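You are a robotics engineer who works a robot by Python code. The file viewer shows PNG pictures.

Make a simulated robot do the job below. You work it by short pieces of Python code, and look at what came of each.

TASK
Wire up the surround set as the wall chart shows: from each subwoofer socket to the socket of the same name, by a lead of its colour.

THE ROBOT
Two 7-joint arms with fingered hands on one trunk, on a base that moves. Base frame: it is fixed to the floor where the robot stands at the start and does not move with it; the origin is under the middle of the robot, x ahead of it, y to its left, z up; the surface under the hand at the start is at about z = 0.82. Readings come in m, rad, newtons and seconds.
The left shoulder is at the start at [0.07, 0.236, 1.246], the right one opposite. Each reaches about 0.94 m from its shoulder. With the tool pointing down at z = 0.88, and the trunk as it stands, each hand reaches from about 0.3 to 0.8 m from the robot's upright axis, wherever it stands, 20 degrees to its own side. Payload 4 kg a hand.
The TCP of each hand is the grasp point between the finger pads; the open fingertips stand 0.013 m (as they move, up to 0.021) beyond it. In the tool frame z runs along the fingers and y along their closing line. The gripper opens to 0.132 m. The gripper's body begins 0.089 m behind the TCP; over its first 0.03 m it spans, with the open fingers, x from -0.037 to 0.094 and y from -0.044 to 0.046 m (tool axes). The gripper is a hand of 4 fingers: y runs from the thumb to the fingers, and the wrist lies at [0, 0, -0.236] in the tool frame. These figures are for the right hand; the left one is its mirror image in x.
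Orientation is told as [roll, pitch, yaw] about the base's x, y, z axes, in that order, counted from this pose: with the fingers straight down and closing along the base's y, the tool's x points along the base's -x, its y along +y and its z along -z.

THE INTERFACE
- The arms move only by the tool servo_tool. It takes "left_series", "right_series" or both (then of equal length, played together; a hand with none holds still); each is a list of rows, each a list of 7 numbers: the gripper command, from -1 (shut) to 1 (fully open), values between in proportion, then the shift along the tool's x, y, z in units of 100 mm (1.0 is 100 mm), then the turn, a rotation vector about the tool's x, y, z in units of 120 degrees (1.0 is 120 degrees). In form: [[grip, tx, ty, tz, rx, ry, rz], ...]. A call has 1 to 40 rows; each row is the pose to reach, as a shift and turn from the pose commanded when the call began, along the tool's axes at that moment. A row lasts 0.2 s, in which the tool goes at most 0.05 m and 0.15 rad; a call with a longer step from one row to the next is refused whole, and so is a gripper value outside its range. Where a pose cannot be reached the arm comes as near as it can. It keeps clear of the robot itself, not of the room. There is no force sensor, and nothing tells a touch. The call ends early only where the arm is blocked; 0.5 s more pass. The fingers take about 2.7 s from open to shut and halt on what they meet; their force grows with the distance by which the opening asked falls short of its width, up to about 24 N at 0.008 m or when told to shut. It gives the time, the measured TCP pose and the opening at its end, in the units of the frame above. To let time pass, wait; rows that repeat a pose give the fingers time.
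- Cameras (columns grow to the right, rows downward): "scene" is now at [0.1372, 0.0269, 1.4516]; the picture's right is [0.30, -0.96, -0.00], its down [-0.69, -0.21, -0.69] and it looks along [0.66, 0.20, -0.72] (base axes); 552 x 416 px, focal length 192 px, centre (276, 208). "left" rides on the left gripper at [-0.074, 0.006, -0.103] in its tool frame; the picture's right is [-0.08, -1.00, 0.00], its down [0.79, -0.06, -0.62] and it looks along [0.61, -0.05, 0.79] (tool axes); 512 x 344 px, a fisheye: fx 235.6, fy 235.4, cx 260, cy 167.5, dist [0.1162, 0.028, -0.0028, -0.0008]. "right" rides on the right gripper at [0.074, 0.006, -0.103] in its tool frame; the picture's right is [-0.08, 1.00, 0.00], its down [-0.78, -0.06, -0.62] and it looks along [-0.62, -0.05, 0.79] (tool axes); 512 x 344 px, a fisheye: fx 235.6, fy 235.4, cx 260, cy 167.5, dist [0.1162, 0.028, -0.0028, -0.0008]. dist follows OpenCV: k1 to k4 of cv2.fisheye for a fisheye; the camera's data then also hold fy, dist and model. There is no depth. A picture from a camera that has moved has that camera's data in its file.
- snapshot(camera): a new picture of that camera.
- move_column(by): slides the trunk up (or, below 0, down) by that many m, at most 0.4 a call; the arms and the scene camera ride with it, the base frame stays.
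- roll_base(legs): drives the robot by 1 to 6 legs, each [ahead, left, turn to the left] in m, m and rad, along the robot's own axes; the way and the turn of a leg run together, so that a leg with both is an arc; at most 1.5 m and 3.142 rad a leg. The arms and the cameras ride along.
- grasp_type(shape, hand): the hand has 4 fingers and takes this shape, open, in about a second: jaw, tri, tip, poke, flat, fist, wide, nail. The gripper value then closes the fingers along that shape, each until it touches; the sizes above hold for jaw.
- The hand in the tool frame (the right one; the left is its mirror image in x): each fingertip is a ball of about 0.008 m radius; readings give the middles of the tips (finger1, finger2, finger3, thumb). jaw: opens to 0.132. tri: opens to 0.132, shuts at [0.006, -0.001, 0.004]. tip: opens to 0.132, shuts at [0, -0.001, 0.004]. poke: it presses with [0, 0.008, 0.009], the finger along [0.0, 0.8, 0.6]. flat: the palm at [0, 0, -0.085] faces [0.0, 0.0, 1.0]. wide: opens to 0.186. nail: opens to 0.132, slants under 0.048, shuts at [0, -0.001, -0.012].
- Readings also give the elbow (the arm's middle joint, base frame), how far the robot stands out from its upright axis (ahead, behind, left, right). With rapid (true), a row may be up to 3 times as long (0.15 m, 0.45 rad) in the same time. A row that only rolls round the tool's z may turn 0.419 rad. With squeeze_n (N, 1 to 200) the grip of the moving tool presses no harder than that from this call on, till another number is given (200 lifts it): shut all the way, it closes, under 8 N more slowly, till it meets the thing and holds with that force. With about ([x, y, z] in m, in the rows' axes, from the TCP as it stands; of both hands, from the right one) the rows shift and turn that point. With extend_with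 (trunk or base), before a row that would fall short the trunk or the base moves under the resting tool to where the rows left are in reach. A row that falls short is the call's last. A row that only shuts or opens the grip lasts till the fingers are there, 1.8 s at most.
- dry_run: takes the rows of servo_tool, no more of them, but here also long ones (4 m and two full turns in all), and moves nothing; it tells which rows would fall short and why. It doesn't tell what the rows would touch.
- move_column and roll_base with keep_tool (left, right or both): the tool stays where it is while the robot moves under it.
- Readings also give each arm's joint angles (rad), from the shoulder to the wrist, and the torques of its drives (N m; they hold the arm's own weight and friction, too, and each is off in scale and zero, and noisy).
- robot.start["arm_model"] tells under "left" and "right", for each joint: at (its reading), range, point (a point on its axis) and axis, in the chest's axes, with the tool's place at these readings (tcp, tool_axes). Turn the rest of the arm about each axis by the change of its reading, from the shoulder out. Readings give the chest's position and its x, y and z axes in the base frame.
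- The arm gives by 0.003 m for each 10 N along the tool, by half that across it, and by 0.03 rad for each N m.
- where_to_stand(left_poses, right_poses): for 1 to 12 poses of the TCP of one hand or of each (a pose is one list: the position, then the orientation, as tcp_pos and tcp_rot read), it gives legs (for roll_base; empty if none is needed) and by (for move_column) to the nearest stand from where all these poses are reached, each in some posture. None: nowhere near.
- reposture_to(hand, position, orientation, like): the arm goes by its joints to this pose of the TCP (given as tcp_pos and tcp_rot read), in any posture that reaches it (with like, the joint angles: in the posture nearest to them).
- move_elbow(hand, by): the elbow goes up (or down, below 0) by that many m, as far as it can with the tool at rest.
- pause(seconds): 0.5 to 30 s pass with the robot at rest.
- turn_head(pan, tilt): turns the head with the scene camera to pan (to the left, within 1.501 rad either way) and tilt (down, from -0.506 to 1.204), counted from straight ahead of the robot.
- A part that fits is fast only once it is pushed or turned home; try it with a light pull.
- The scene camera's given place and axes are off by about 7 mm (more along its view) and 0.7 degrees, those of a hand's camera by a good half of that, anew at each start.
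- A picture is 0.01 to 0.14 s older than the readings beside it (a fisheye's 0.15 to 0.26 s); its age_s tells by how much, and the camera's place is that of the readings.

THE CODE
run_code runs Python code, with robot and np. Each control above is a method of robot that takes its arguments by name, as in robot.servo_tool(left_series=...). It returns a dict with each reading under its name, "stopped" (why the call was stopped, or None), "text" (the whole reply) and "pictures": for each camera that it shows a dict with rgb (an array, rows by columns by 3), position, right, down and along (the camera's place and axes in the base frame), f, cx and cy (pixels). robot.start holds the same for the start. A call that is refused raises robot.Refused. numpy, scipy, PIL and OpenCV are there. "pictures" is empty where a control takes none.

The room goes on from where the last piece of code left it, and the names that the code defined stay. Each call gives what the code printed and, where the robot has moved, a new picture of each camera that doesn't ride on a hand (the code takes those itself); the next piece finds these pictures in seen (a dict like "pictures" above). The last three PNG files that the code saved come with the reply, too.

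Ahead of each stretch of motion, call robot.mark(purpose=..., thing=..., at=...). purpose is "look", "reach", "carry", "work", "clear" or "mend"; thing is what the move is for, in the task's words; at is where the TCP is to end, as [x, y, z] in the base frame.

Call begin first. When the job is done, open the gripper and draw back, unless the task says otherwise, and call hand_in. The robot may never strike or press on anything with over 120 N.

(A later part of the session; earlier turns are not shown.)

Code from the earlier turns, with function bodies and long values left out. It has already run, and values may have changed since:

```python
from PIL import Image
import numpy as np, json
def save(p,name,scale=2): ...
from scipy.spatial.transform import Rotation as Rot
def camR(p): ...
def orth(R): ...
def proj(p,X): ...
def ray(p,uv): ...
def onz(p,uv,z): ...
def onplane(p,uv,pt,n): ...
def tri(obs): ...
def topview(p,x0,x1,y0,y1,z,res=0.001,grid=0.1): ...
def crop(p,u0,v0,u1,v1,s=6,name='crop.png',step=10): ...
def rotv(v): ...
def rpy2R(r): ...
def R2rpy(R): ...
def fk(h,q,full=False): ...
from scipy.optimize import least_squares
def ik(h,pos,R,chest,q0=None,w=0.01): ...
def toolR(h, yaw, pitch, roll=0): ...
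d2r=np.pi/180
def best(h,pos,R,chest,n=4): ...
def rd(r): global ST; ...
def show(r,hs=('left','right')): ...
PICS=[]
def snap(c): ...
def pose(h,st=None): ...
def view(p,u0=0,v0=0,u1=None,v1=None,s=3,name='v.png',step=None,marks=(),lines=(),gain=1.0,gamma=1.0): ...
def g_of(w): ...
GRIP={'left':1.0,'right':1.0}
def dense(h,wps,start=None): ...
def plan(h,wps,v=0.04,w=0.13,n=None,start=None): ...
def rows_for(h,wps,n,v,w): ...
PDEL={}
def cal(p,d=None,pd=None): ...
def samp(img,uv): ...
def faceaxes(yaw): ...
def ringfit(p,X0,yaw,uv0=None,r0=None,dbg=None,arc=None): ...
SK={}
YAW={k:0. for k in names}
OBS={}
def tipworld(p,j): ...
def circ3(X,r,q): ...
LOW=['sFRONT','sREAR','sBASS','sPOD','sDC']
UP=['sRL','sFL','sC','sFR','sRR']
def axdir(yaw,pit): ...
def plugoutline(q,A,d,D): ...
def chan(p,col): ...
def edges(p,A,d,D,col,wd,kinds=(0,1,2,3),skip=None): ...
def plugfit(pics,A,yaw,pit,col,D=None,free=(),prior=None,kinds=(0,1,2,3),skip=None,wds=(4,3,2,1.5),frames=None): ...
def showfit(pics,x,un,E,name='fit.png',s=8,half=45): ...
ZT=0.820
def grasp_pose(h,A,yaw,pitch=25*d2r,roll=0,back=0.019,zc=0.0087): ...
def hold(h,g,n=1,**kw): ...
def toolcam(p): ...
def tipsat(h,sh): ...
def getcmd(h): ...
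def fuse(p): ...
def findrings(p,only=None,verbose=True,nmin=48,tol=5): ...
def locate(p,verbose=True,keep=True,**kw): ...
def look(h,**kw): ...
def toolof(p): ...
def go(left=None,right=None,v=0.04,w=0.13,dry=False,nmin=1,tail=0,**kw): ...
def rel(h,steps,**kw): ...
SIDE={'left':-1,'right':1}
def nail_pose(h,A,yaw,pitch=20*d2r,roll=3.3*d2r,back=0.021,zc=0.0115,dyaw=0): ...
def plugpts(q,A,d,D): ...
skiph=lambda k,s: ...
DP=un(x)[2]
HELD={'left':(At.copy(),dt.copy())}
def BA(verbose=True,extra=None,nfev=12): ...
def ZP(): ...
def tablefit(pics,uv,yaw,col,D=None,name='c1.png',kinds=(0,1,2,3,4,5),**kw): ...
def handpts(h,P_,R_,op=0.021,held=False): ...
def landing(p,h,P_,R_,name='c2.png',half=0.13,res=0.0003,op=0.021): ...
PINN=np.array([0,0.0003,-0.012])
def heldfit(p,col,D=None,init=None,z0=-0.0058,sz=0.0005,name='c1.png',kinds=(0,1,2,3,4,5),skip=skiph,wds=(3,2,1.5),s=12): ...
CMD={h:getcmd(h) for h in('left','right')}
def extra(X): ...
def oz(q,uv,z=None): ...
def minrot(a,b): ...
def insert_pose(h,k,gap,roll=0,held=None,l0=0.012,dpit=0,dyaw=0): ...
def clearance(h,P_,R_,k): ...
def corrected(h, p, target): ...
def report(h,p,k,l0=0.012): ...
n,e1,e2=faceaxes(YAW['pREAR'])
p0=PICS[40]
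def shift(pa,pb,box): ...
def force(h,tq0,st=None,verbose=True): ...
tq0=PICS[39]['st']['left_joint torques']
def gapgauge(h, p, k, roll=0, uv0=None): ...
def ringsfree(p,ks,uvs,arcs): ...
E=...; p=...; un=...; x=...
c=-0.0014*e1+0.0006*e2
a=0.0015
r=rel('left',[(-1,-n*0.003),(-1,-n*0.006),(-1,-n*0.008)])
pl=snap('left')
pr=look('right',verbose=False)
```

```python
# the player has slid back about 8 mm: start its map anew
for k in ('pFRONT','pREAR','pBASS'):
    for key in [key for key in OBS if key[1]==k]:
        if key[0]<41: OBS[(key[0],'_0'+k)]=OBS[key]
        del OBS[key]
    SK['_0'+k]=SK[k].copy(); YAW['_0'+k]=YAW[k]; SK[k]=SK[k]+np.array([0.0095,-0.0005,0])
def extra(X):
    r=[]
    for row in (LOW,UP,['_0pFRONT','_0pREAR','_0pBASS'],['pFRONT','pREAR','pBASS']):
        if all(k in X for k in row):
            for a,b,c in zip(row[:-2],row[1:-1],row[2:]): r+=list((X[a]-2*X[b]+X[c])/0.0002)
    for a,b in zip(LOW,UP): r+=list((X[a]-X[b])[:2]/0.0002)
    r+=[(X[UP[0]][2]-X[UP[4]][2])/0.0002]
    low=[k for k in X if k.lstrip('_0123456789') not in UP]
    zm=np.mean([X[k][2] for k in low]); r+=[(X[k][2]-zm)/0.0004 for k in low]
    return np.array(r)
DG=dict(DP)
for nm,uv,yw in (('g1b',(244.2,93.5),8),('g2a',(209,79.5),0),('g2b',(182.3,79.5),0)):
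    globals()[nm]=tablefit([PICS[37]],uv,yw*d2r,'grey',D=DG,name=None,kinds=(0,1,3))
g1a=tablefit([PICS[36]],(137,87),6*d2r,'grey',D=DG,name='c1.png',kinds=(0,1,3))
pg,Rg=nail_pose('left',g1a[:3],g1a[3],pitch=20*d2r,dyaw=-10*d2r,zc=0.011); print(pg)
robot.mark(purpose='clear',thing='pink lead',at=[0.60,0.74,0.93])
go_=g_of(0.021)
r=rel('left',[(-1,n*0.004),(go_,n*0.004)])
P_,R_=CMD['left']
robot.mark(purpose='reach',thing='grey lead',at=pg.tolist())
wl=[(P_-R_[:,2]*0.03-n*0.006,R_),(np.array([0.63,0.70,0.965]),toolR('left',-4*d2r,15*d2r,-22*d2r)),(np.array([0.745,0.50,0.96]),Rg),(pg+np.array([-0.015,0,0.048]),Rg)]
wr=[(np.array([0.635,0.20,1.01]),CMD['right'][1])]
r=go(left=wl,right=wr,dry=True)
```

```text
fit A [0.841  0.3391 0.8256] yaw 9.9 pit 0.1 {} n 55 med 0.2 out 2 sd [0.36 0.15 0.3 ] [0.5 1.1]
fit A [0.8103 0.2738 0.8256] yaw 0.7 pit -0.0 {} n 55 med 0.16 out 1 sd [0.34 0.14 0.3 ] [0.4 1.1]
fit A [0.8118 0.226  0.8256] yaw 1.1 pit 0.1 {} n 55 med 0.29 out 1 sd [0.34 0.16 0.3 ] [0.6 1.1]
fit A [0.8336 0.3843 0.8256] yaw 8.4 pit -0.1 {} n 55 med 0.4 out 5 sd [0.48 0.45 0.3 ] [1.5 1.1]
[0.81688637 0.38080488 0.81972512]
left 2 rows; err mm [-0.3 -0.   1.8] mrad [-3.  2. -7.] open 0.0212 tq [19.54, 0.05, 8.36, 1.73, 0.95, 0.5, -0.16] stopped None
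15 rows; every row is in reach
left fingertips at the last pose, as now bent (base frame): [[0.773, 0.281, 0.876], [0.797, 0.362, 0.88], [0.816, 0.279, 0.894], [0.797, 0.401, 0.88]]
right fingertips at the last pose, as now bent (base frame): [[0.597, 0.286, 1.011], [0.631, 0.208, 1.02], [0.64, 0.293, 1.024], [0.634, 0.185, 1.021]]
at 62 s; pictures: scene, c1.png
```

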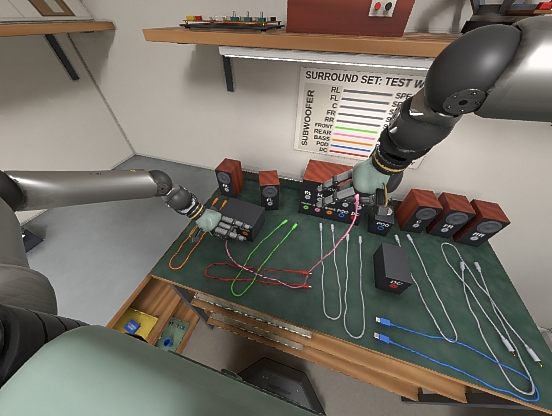

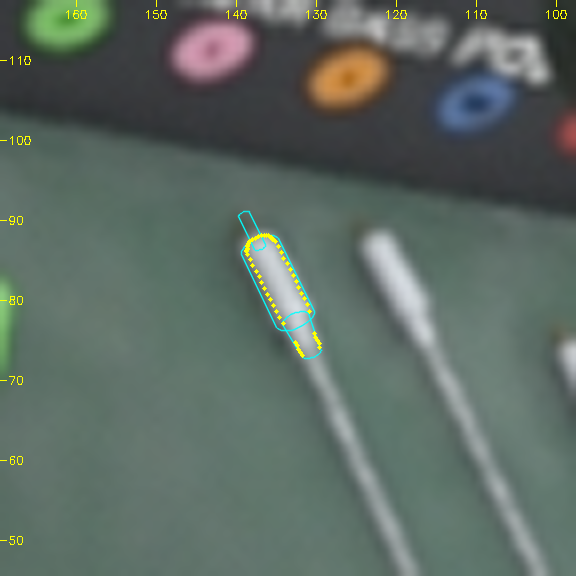

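```python
pl=snap('left'); fuse(pl); view(pl,200,150,310,235,7,'c3.png',gamma=0.8,gain=1.7)
r=go(left=wl,right=wr)
pl=look('left'); view(pl,s=3,name='left.png'); pr=look('right'); view(pr,s=2,name='right.png'); ps=snap('scene')
x=heldfit(pr,'pink',z0=-0.0048,name=None)
```

```text
left 15 rows; err mm [-0.5 -2.   0.3] mrad [-4.  0. -3.] open 0.0207 tq [30.88, 0.2, 7.53, -2.32, 0.51, -0.1, -0.14] stopped None
right 15 rows; err mm [ 0.1  0.3 -0.5] mrad [ 3.  0. -1.] open 0.005 tq [14.94, -5.08, 9.66, -0.78, 0.09, 0.06, 0.3] stopped None
pic 59 pd [-0.8  0.9  0.4  0.7 -0.2  0.7] {'POD': [0.0, -0.0], 'sBASS': [-0.1, -0.1], 'sC': [-0.2, 0.0], 'sFL': [0.1, 0.1], 'sREAR': [0.2, -0.0]}
pic 60 pd [-0.1 -1.4 -0.  -0.2  0.1 -0.4] {'C': [0.0, 0.0], 'DC': [-0.3, -0.2], 'FR': [0.0, 0.0], 'RR': [0.1, -0.1], 'sFR': [-0.1, 0.1], 'sRR': [-0.1, 0.0]}
fit A [0.6519 0.2    1.0207] yaw 6.9 pit 15.2 {} n 51 med 0.22 out 4 sd [0.4  0.08 0.22] [0.2 0.5]
  in tool [-19.1  -2.6  -5.2] rel pitch 1.5 yaw -2.3 axis at x=0 [ 0.  -1.9 -5.7]
at 66 s; pictures: scene, c3.png, left.png, right.png
```

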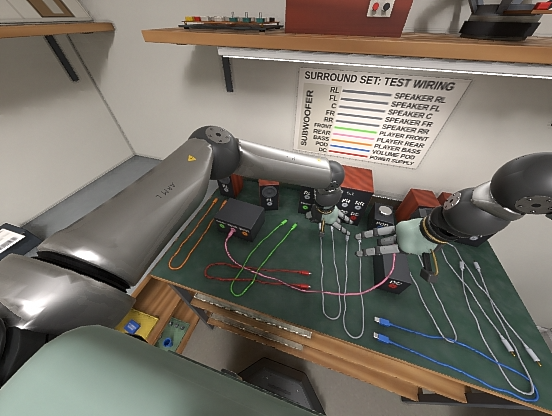

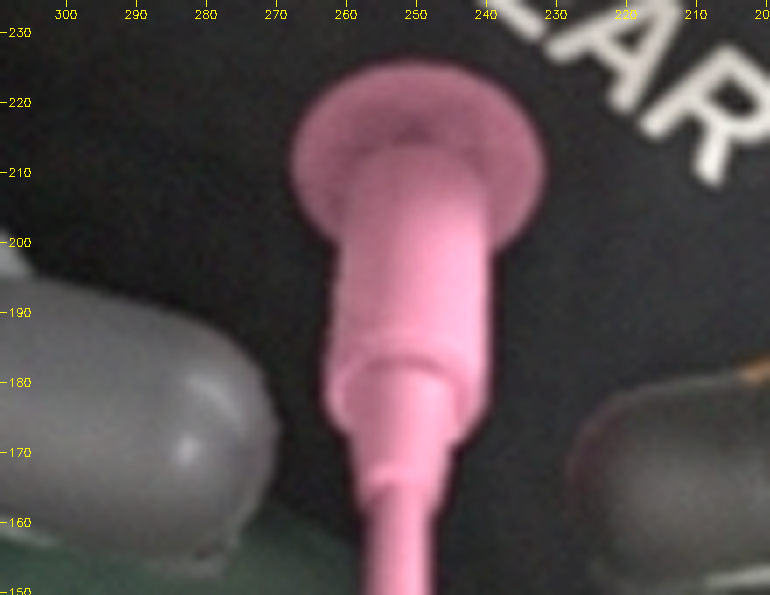

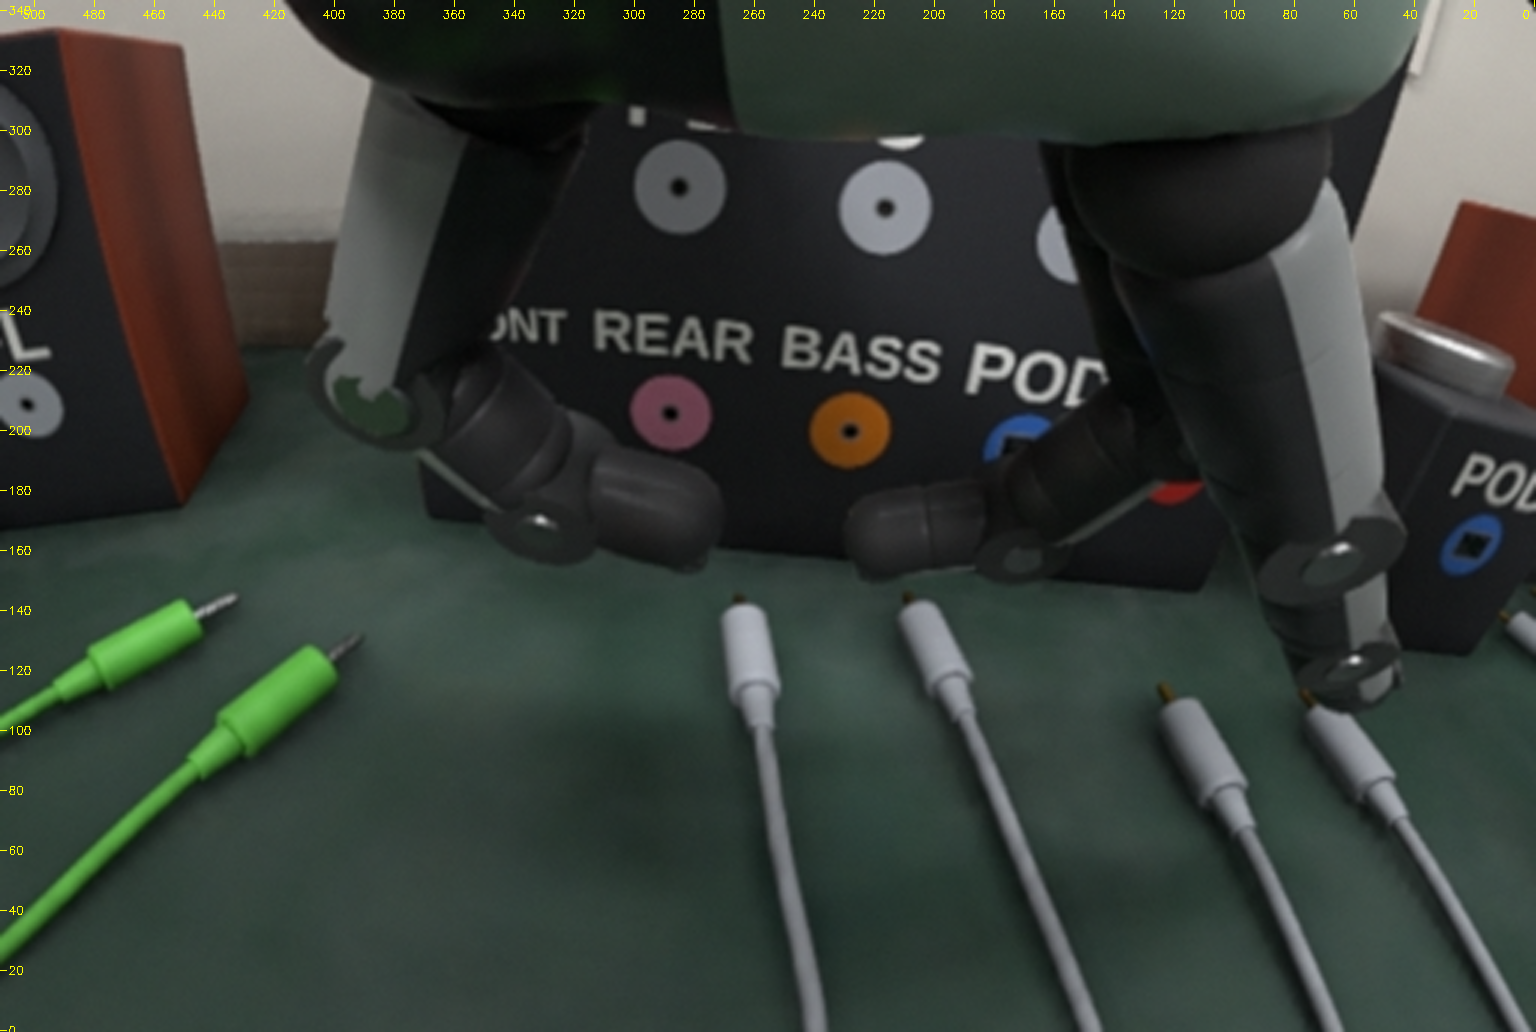

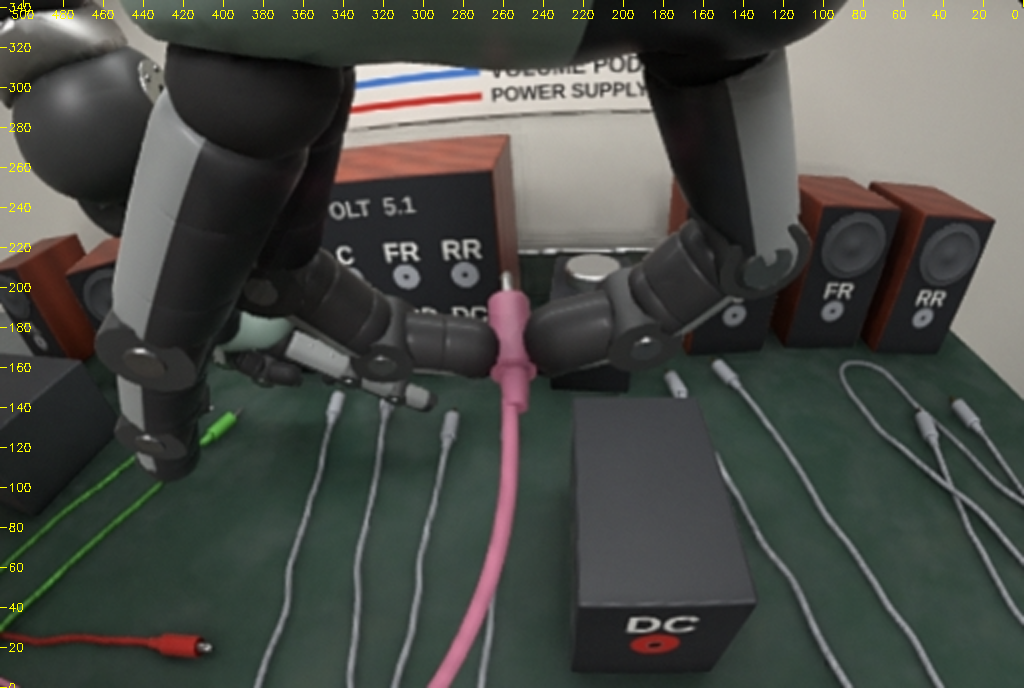

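```python
g1a=tablefit([pl],(263.5,137),8*d2r,'grey',D=DG,name=None,free=('R','L','r1','r2','l1'))
g1a=tablefit([pl],g1a[:3],g1a[3],'grey',D=DG,name='c1.png')
gr1=tablefit([pl],(447.5,137),-28*d2r,'green',name=None,kinds=(0,1,3)); gr2=tablefit([pl],(405,121.5),-15*d2r,'green',name=None,kinds=(0,1,3))
g2a=tablefit([pl],(118,105),1*d2r,'grey',name=None); g1b=tablefit([pl],(205,138.5),10*d2r,'grey',name=None); g2b=tablefit([pl],(71.5,104),1*d2r,'grey',name=None,kinds=(0,2,3,4,5))
q=cal(pl); L=[]
for x in (gr1,gr2,g2a): L+=plugoutline(q,x[:3],axdir(x[3],0),dict(DP,l0=0.014 if x is not g2a else 0.012))
a=view(pl,380,80,500,155,8,None,lines=L,gamma=0.7); b=view(pl,85,55,145,130,8,None,lines=L,gamma=0.7); Image.fromarray(np.concatenate([a,b],1)).save('c3.png')
def nail_pose(h,A,yaw,pitch=20*d2r,roll=3.3*d2r,back=0.021,zc=0.011,dyaw=0,shift=0):
    R=toolR(h,yaw+dyaw,pitch,SIDE[h]*roll); c=np.array(A,float)-back*axdir(yaw,0)+shift*axdir(yaw+dyaw+np.pi/2,0); c[2]=ZT+zc
    return c-R@PINN,R
pg,Rg=nail_pose('left',g1a[:3],g1a[3],dyaw=-12*d2r,shift=0.004,back=0.0205)
landing(pl,'left',pg,Rg,op=0.026)
```

```text
fit A [0.8331 0.3864 0.8257] yaw 9.7 pit -0.0 {'R': np.float64(5.66), 'L': np.float64(25.85), 'r1': np.float64(3.9), 'r2': np.float64(2.35), 'l1': np.float64(11.69)} n 79 med 0.12 out 6 sd [0.39 0.06 0.3 ] [0.3 1.1]
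fit A [0.8335 0.3864 0.8252] yaw 9.5 pit 0.1 {} n 79 med 0.15 out 4 sd [0.38 0.06 0.27] [0.2 0.4]
fit A [0.8092 0.5305 0.8253] yaw -28.4 pit 1.3 {} n 39 med 0.36 out 6 sd [0.38 0.41 0.29] [1.7 1.1]
fit A [0.7998 0.4858 0.8252] yaw -19.4 pit 1.5 {} n 55 med 0.3 out 3 sd [0.32 0.26 0.29] [1.2 1.1]
fit A [0.8111 0.2735 0.8252] yaw 1.2 pit 0.3 {} n 76 med 0.28 out 22 sd [0.34 0.29 0.28] [0.5 0.5]
fit A [0.842  0.3389 0.8252] yaw 9.4 pit 0.2 {} n 75 med 0.23 out 17 sd [0.42 0.14 0.28] [0.3 0.4]
fit A [0.8125 0.2224 0.8254] yaw -3.9 pit 0.9 {} n 55 med 0.46 out 19 sd [0.58 0.42 0.3 ] [1.4 1. ]
bottoms mm: th 0.4  thD 7.2  thP 29.5  f2 3.0  f2D 11.4  f2P 36.3  f1 0.7  f1D 11.0  f3 16.4  f3D 26.7  f3P 50.8  f3K 84.4  cam 50.9
at 66 s; pictures: c1.png, c3.png, c2.png
```

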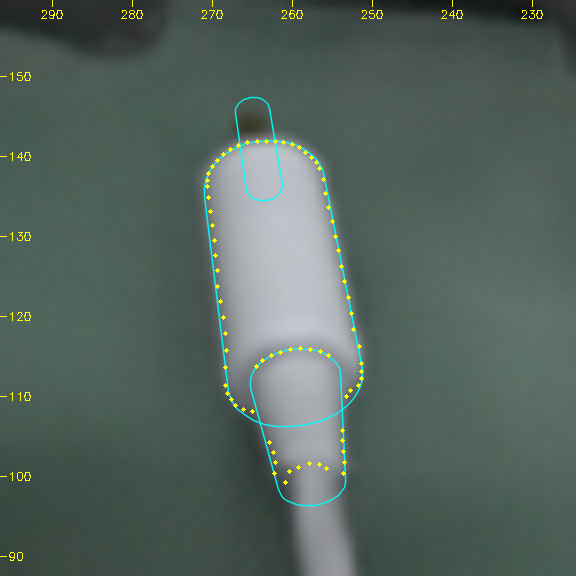

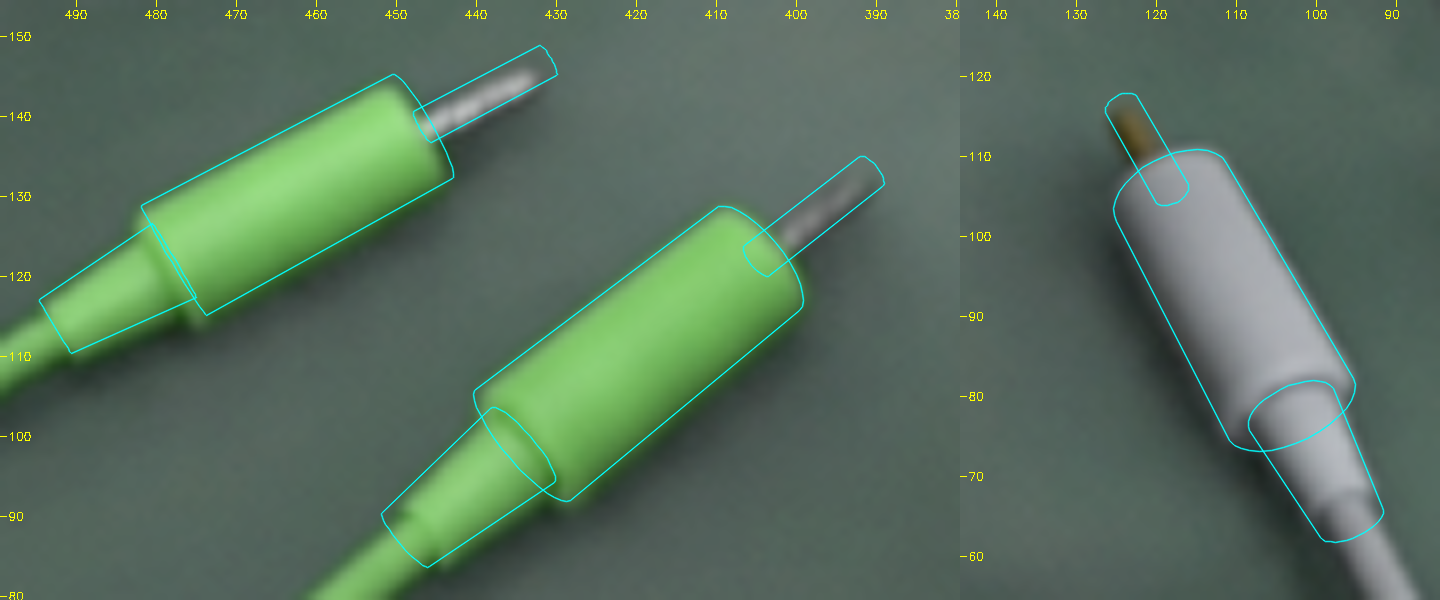

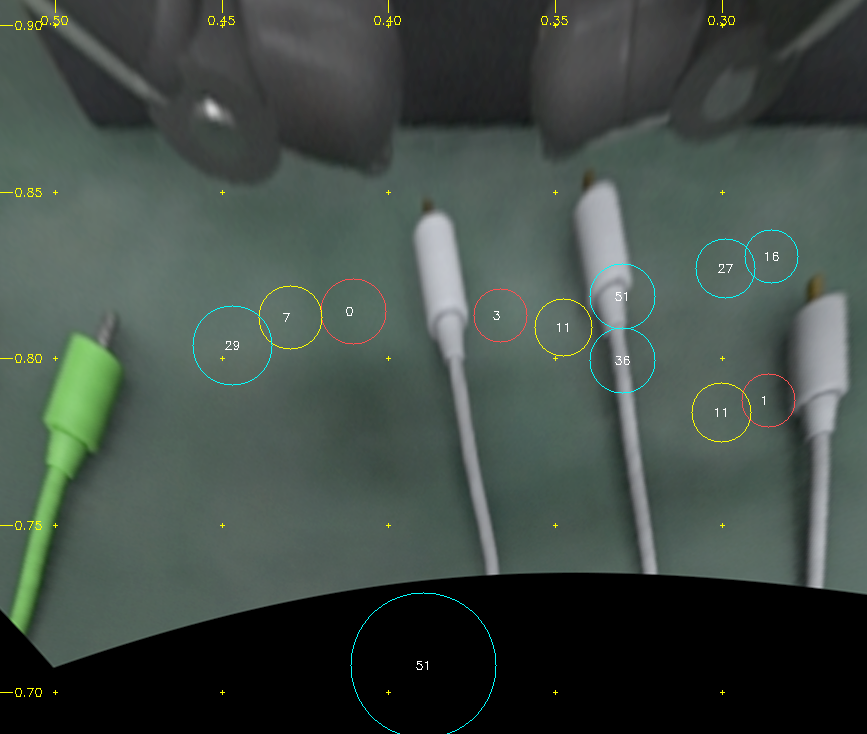

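```python
L0={'pink':0.0138,'green':0.0138,'orange':0.0138,'grey':0.0105}
def descend(h,p,pg,Rg,op=0.021,k=0.7):
    off=toolof(p)[0]-CMD[h][0]; print('offset',(off*1000).round(1)); off[2]=0; t=pg-k*off
    return go(**{h:[(t+np.array([-0.002,0,0.016]),Rg,g_of(op)),(t,Rg)]},v=0.02)
def pinch(h,sq=5):
    r=rel(h,[(-1,(0,0,0))]*3,squeeze_n=sq); return r
pg,Rg=nail_pose('left',g1a[:3],g1a[3],dyaw=-12*d2r,shift=0.005,back=0.0205)
r=descend('left',pl,pg,Rg,0.028)
pl=look('left'); view(pl,190,125,320,215,7,'c1.png',gamma=0.6); print((toolof(pl)[0]-pg).round(4))
r=pinch('left'); print(r['left_fingertips'])
pl=look('left'); view(pl,190,125,320,215,7,'c2.png',gamma=0.6)
```

```text
offset [-0.8 -0.4  0.2]
left 5 rows; err mm [-0.1  0.3  1.8] mrad [-2.  4.  0.] open 0.0262 tq [31.02, 0.17, 7.02, -1.99, 0.7, -0.18, -0.14] stopped None
pic 62 pd [-0.4 -0.5 -0.5 -0.1  0.5 -0.4] {'sBASS': [-0.1, -0.0], 'sREAR': [0.1, -0.0]}
[-0.0004 -0.0001  0.0011]
left 3 rows; err mm [-1.2 -2.4  3.1] mrad [-7.  5. -0.] open 0.0051 tq [30.41, 1.28, 5.81, -1.44, 0.07, -0.29, -0.26] stopped None
[[-0.023, 0.0949, -0.0059], [-0.0003, 0.0097, -0.0107], [0.0233, 0.0903, -0.0032], [-0.0001, -0.0147, -0.0124]]
pic 63 pd [-0.3  0.1 -0.4  0.   0.4  0. ] {'sBASS': [-0.1, -0.0], 'sREAR': [0.1, -0.0]}
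at 70 s; pictures: scene, c1.png, c2.png
```

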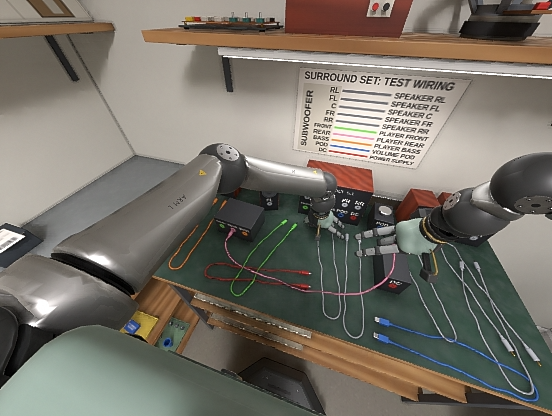

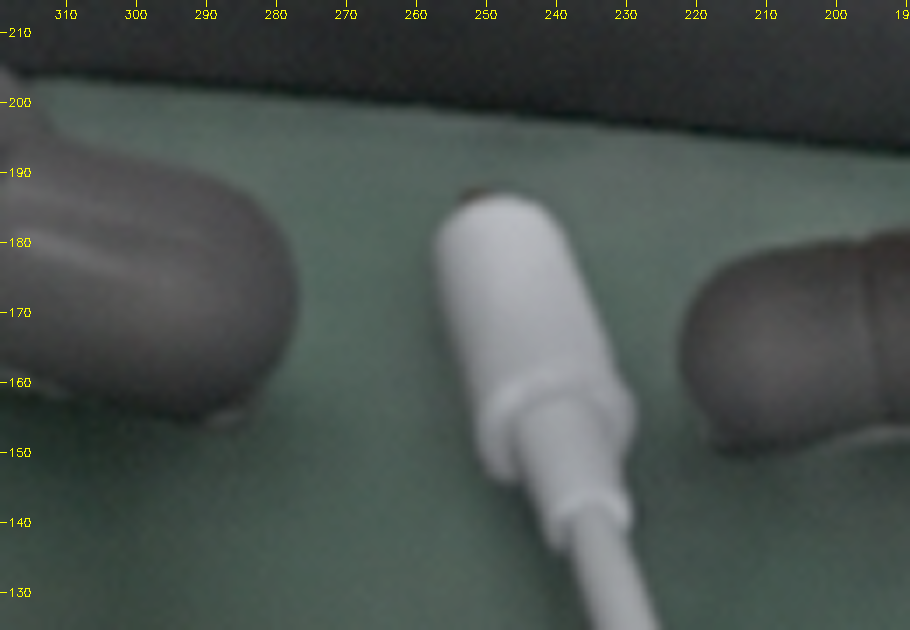

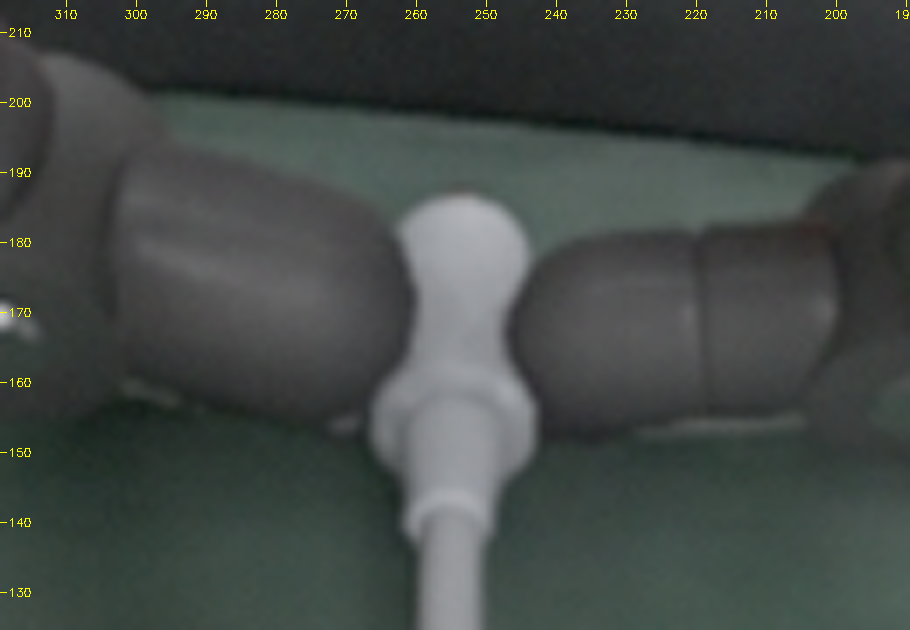

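```python
def handR(h,k,a,psi,roll):
    return rotv([0,0,YAW[k]])@rotv([SIDE[h]*roll,0,0])@toolR(h,SIDE[h]*psi,a)
def tip_pose(h,k,gap,R,l0):
    At,dt=HELD[h]; return SK[k]-axdir(YAW[k],0)*gap-R@(At+l0*dt),R
robot.mark(purpose='carry',thing='grey lead',at=[0.70,0.68,0.975])
r=rel('left',[(-1,(0,0,0.006)),(-1,(0,0,0.014)),(-1,(-0.002,0,0.024))])
HELD['left']=(np.array([0.017,-0.001,0.0005]),np.array([np.cos(18*d2r),-0.03,np.sin(18*d2r)]))
pl=look('left'); x=heldfit(pl,'grey',z0=-0.005,name='c1.png',s=8)
Rr_=handR('right','sREAR',10*d2r,6*d2r,3*d2r); pa,_=tip_pose('right','sREAR',0.025,Rr_,L0['pink'])
clearance('right',*tip_pose('right','sREAR',-0.005,Rr_,L0['pink']),'sREAR')
Rl_=toolR('left',-5*d2r,18*d2r,-5*d2r)
wl=[(np.array([0.775,0.43,0.93]),Rl_),(np.array([0.70,0.69,0.975]),Rl_)]
wr=[(np.array([0.68,0.25,0.985]),Rr_),(pa+np.array([-0.02,-0.03,0.045]),Rr_),(pa,Rr_)]
r=go(left=wl,right=wr,dry=True)
Pl=plan('left',wl,n=12,start=CMD['left'])[0]; Pr=plan('right',wr,n=12,start=CMD['right'])[0]; print(np.c_[Pl,Pr].round(2))
```

```text
left 3 rows; err mm [-1.4 -0.9  2.6] mrad [-2.  3.  1.] open 0.005 tq [31.35, 0.58, 7.32, -2.12, 0.65, -0.1, -0.14] stopped None
pic 64 pd [-0.3  0.5 -0.5  0.2  0.5  0.4] {'sBASS': [-0.0, -0.1], 'sREAR': [0.1, -0.0]}
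fit A [0.8301 0.3906 0.8502] yaw 0.4 pit 2.3 {} n 44 med 0.13 out 5 sd [0.54 0.07 0.27] [0.2 0.3]
  in tool [16.5 -3.   0.9] rel pitch 17.3 yaw -2.7 axis at x=0 [ 0.  -2.1 -4.2]
th(f-18 l-13 h1) thD(f-17 l-32 h9) thP(f-18 l-49 h34) f2(f-21 l10 h1) f2D(f-24 l29 h10) f2P(f-30 l47 h37) f1(f-51 l87 h-6) f1D(f-52 l75 h7) f3(f-6 l92 h2) f3D(f-7 l80 h15) f3P(f-8 l53 h46) f3K(f-10 l26 h89) cam(f-100 l-8 h80)
12 rows; every row is in reach
left fingertips at the last pose, as now bent (base frame): [[0.671, 0.609, 0.975], [0.696, 0.682, 0.986], [0.715, 0.607, 0.988], [0.697, 0.706, 0.986]]
right fingertips at the last pose, as now bent (base frame): [[0.784, 0.501, 0.858], [0.813, 0.421, 0.866], [0.829, 0.505, 0.866], [0.816, 0.398, 0.866]]
[[0.81 0.39 0.85 0.64 0.21 1.01]
 [0.8  0.4  0.88 0.66 0.23 1.  ]
 [0.79 0.42 0.91 0.68 0.25 0.99]
 [0.77 0.44 0.94 0.7  0.27 0.97]
 [0.75 0.47 0.95 0.72 0.29 0.96]
 [0.74 0.5  0.96 0.74 0.31 0.95]
 [0.73 0.54 0.96 0.76 0.33 0.94]
 [0.72 0.57 0.97 0.77 0.35 0.92]
 [0.71 0.61 0.97 0.79 0.38 0.91]
 [0.71 0.64 0.97 0.8  0.39 0.89]
 [0.7  0.68 0.97 0.81 0.41 0.86]
 [0.7  0.69 0.97 0.82 0.41 0.85]]
at 71 s; pictures: scene, c1.png
```

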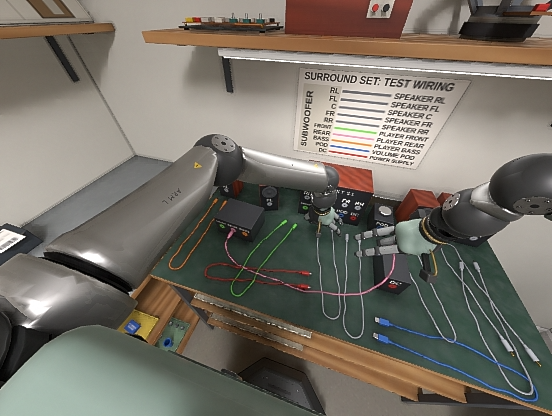

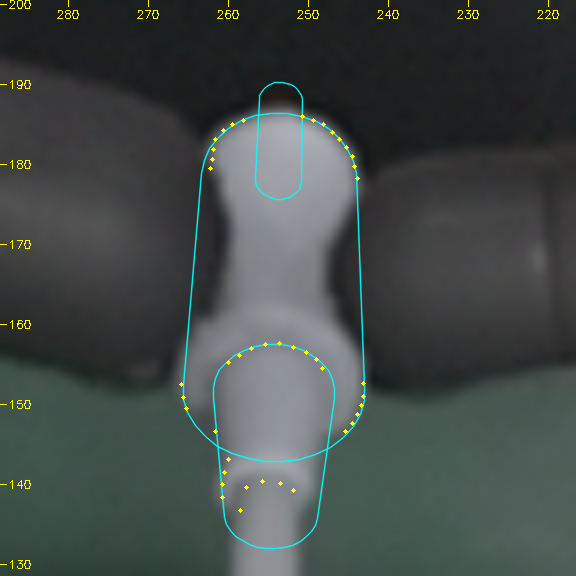

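```python
def series(h,wps,n,v,w):
    Pi,Ri,si,L=plan(h,wps,v,w,n,start=CMD[h]); p0,Ra=CMD[h]; gs=[]; g=GRIP[h]; out=[]
    for wp in wps:
        if len(wp)>2 and wp[2] is not None: g=wp[2]
        gs.append(g)
    for P_,R_,s_ in zip(Pi,Ri,si):
        k=max(min(int(np.searchsorted(L,s_-1e-9))-1,len(wps)-1),0)
        out.append([float(a) for a in [gs[k]]+list(Ra.T@(P_-p0)*10)+list(Rot.from_matrix(Ra.T@R_).as_rotvec()/(2*np.pi/3))])
    return out
def go(left=None,right=None,v=0.04,w=0.13,dry=False,nmin=1,delay=None,**kw):
    W={h:x for h,x in (('left',left),('right',right)) if x}
    ns={h:max(plan(h,x,v,w,start=CMD[h]),nmin) for h,x in W.items()}
    if delay is None: ns={h:max(ns.values()) for h in W}
    ser={h:[[GRIP[h],0,0,0,0,0,0]]*(delay or {}).get(h,0)+series(h,x,ns[h],v,w) for h,x in W.items()}
    n=max(len(s) for s in ser.values()); ser={h+'_series':s+[s[-1]]*(n-len(s)) for h,s in ser.items()}
    if dry:
        r=robot.dry_run(**ser); print(n,'rows;',r['text'].split(' fingertips at')[0][:600])
        if len(W)==2:
            dm=[]
            for a,b in zip(ser['left_series'],ser['right_series']):
                pp=[]
                for h,row in(('left',a),('right',b)):
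                    P_=CMD[h][0]+CMD[h][1]@np.array(row[1:4])/10; R_=CMD[h][1]@rotv(np.array(row[4:])*2*np.pi/3)
                    pp.append(list(handpts(h,P_,R_).values())+[(P_-R_[:,2]*z,0.055) for z in(0.12,0.18,0.24)])
                dm.append(min(np.linalg.norm(c-d)-r1-r2 for c,r1 in pp[0] for d,r2 in pp[1]))
            print('  least gap between hands',round(min(dm),3))
        return r
    r=rd(robot.servo_tool(**ser,**kw))
    for h,x in W.items():
        GRIP[h]=ser[h+'_series'][-1][0]; p,R_=pose(h); CMD[h]=(np.array(x[-1][0],float),x[-1][1])
        print(h,n,'rows; err mm',np.round((p-CMD[h][0])*1000,1),'mrad',np.round(Rot.from_matrix(R_@CMD[h][1].T).as_rotvec()*1000,0),'open',r[h+'_opening'],'tq',r[h+'_joint torques'],'stopped',r['stopped'])
        if r['stopped'] or np.linalg.norm(p-CMD[h][0])>0.012: CMD[h]=getcmd(h); print(r['text'][:400])
    return r
def safego(**kw):
    kk={k:v for k,v in kw.items() if k not in('squeeze_n','extend_with')}
    r=go(dry=True,**kk)
    if 'every row is in reach' not in r['text']: raise RuntimeError('not in reach')
    return go(**kw)
go(left=wl,right=wr,dry=True,delay={'right':4})
robot.mark(purpose='carry',thing='pink lead',at=tip_pose('right','sREAR',0,Rr_,L0['pink'])[0].tolist())
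r=safego(left=wl,right=wr,delay={'right':4})
pr=look('right'); view(pr,s=3,name='right.png'); x=heldfit(pr,'pink',z0=-0.0052); report('right',pr,'sREAR',L0['pink'])
pl=look('left'); view(pl,s=2,name='left.png')
```

```text
14 rows; every row is in reach
left
  least gap between hands 0.064
14 rows; every row is in reach
left
  least gap between hands 0.064
left 14 rows; err mm [ 1.3 -0.7  0.9] mrad [1. 2. 2.] open 0.0047 tq [22.25, -2.4, 9.03, -0.95, 0.75, -0.15, -0.15] stopped None
right 14 rows; err mm [-0.7  0.9 -0.2] mrad [ 3. -1. -1.] open 0.0042 tq [24.26, -1.53, 7.95, -2.29, -0.01, 0.35, 0.27] stopped None
pic 65 pd [-0.1  1.3  0.4  0.1 -0.1  1.8] {'FL': [0.1, -0.1], 'sBASS': [-0.1, 0.0], 'sDC': [-0.1, 0.1], 'sFR': [0.1, -0.0], 'sFRONT': [0.0, 0.0], 'sREAR': [0.0, 0.1], 'sRR': [0.0, -0.1]}
fit A [0.8325 0.4138 0.8625] yaw 5.0 pit 11.5 {} n 50 med 0.16 out 4 sd [0.41 0.06 0.26] [0.1 0.5]
  in tool [-19.2  -2.3  -4.6] rel pitch -1.1 yaw -0.7 axis at x=0 [ 0.  -2.1 -4.2]
tip - socket mm: depth -26.3 left 2.6 up 1.1 | axis yaw 4.7 pitch 11.5
pic 66 pd [-0.6 -0.5  0.2 -0.3 -0.1  1.6] {'pFRONT': [-0.1, -0.4], 'pREAR': [-0.4, 0.2], 'RL': [0.3, 0.1]}
at 75 s; pictures: scene, right.png, c1.png, left.png
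```

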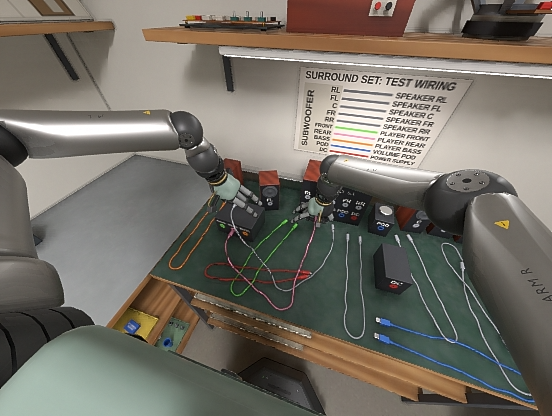

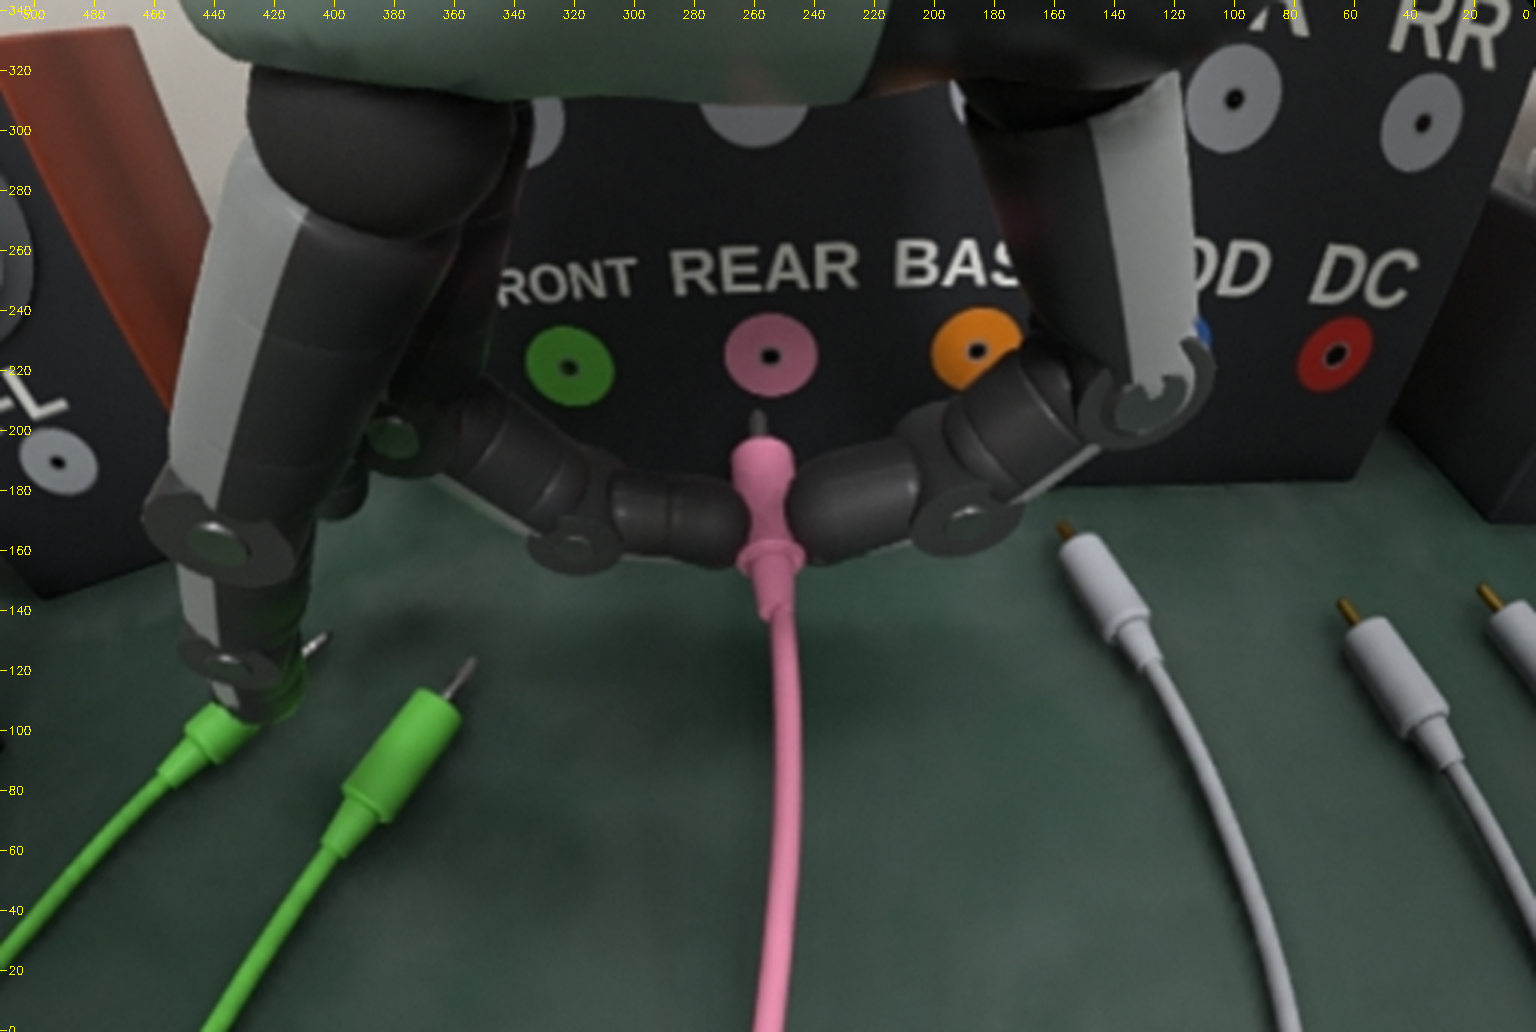

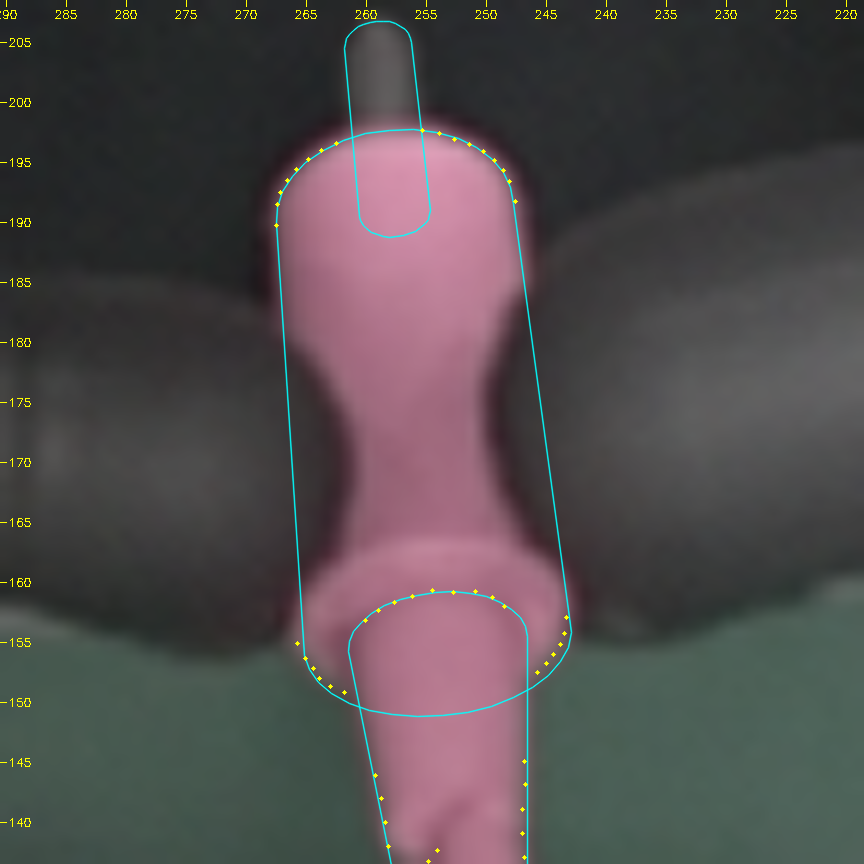

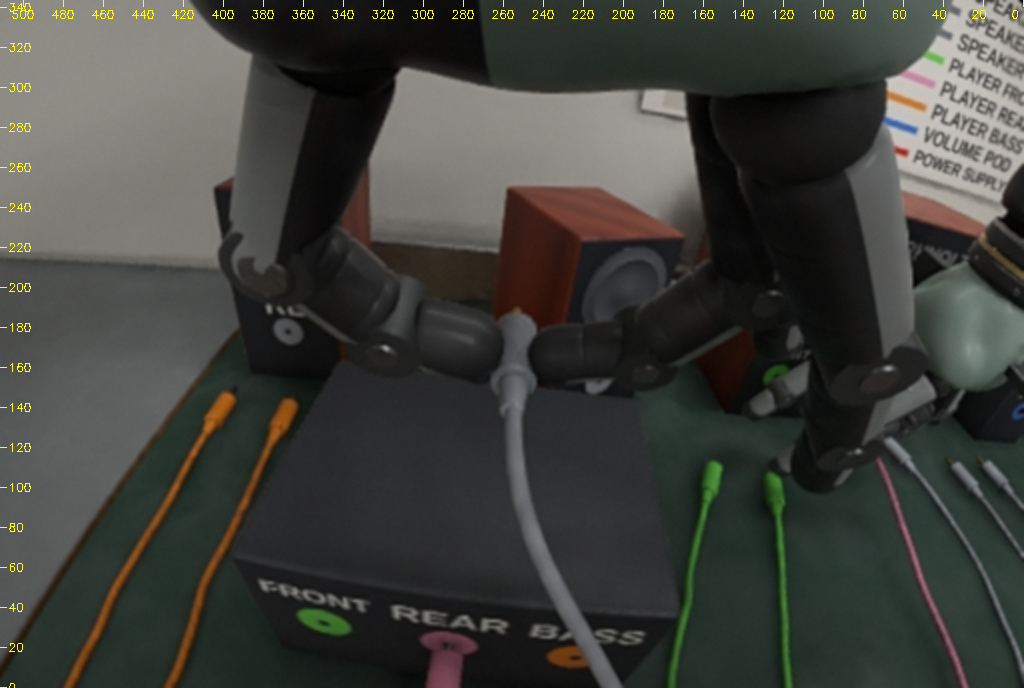

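```python
Rr_=handR('right','sREAR',9*d2r,5*d2r,3*d2r)
pa,Ra=corrected('right',pr,tip_pose('right','sREAR',0.002,Rr_,L0['pink']))
r=go(right=[(pa,Ra)],v=0.015,w=0.05); tq0=r['right_joint torques']
pr=look('right'); x=heldfit(pr,'pink',z0=-0.0048,name=None); report('right',pr,'sREAR',L0['pink'])
def tipview(h,p,k,l0,name='c1.png',s=16,gain=1.4):
    P_,R_=toolof(p); At,dt=HELD[h]; q=cal(p); c=proj(q,SK[k])[0]
    view(p,c[0]-32,c[1]-36,c[0]+32,c[1]+22,s,name,gamma=0.8,gain=gain,marks=[c,proj(q,P_+R_@(At+l0*dt))[0]])
tipview('right',pr,'sREAR',L0['pink'])
```

```text
right 4 rows; err mm [2.2 0.3 0.9] mrad [ 2. -6.  3.] open 0.0042 tq [24.09, -1.41, 5.7, -3.0, 0.04, 0.35, 0.21] stopped None
pic 67 pd [-3.9  1.2 -0.1 -0.   0.6  0. ] {'sDC': [-0.2, -0.0], 'sFR': [0.0, 0.0], 'sREAR': [0.2, -0.1]}
fit A [0.8563 0.4109 0.8617] yaw 4.0 pit 9.8 {} n 51 med 0.24 out 6 sd [0.4  0.06 0.27] [0.1 0.5]
  in tool [-19.3  -2.4  -4.2] rel pitch -0.4 yaw -0.8 axis at x=0 [ 0.  -2.1 -4. ]
tip - socket mm: depth -2.4 left -0.6 up -0.1 | axis yaw 3.8 pitch 9.8
at 76 s; pictures: scene, c1.png
```

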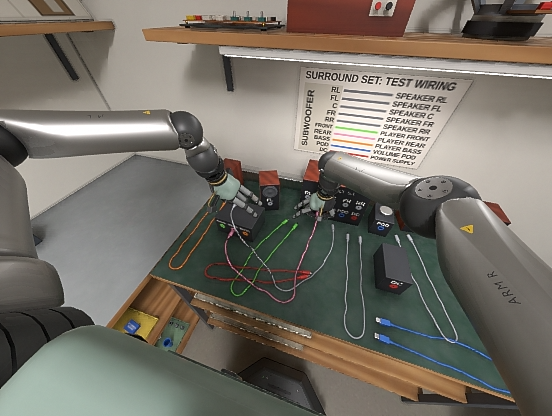

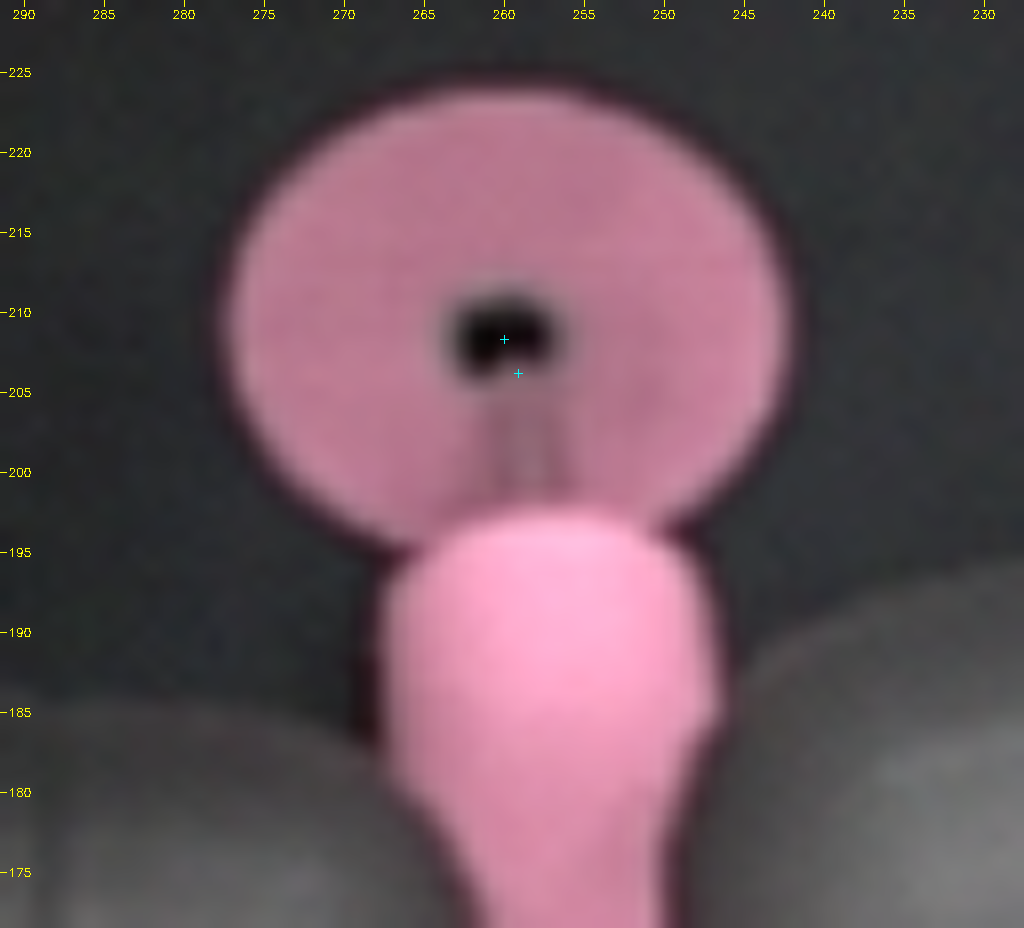

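```python
print(pr['raw'][0],pr['position'],cal(pr,d=np.zeros(6))['position'].round(4))
def feed(h,p,k,l0,depth=0.006,lag=0.003,sq=12):
    P_,R_=toolof(p); At,dt=HELD[h]; n,e1,e2=faceaxes(YAW[k]); tip=P_+R_@(At+l0*dt); d=R_@dt
    e=SK[k]-tip; gap=e@n; lat=e-gap*n; arm=abs(At[0]/dt[0])+l0; dl=d-(d@n)*n   # tilt
    piv=dl*arm; st=[]
    for dep,lg,f in ((-0.0005,0,0),(0.0015,0.0005,0.05),(0.003,0.0015,0.3),(0.004,0.002,0.65),(0.005,0.0025,1),(depth,lag,1)):
        st.append((-1,lat+n*(gap+dep+lg*lag/0.003)+piv*f))
    if gap<0.0005: st=st[1:]
    return rel(h,st,squeeze_n=sq)
robot.mark(purpose='work',thing='pink lead',at=tip_pose('right','sREAR',-0.0138,Rr_,L0['pink'])[0].tolist())
r=feed('right',pr,'sREAR',L0['pink']); force('right',tq0); print(r['right_fingertips'])
At,dt=HELD['right']; P_,R_=pose('right'); dn=R_.T@axdir(YAW['sREAR'],0); a0=At-dt*At[0]/dt[0]; HELD['right']=(a0+dn*np.linalg.norm(At-a0),dn)
pr=look('right'); x=heldfit(pr,'pink',z0=-0.0042,name='c2.png',s=10); report('right',pr,'sREAR',L0['pink']); gapgauge('right',pr,'sREAR')
tipview('right',pr,'sREAR',L0['pink'])
```

```text
[0.7511 0.4039 0.9448] [0.75132343 0.40411514 0.94437226] [0.7475 0.4053 0.9443]
right 6 rows; err mm [-1.1 -0.2 -0.3] mrad [-0.  2.  1.] open 0.0035 tq [27.04, -0.46, 4.66, -6.14, 1.49, -0.87, 0.15] stopped None
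force on world N [7.4 1.  0.5] res [-0.2  -0.21 -0.85 -0.71  0.03  0.09 -0.06]
[[0.0236, 0.0778, 0.0031], [-0.0006, 0.0086, -0.0108], [-0.023, 0.0789, 0.0029], [0.0002, -0.0138, -0.0117]]
pic 68 pd [-0.2 -0.   0.  -0.5 -0.   0.1] {'sDC': [-0.1, 0.0], 'sFL': [-0.0, -0.1], 'sFR': [-0.0, -0.0], 'sPOD': [0.0, 0.1], 'sREAR': [0.1, -0.1]}
fit A [0.8681 0.4114 0.8609] yaw 1.5 pit -5.7 {} n 47 med 0.52 out 13 sd [0.58 0.09 0.41] [0.2 0.4]
  in tool [-18.7  -4.1   0.2] rel pitch 14.6 yaw -4.0 axis at x=0 [ 0.  -2.8 -4.7]
tip - socket mm: depth 9.6 left -0.7 up -4.6 | axis yaw 1.3 pitch -5.7
ring at [256.5 193.4] r 11.1 n 58 shoulder at [254.7 185. ] gap 8.2 mm side px 1.8 ring off map [ 0.  -0.1  0. ]
at 78 s; pictures: scene, c2.png, c1.png
```

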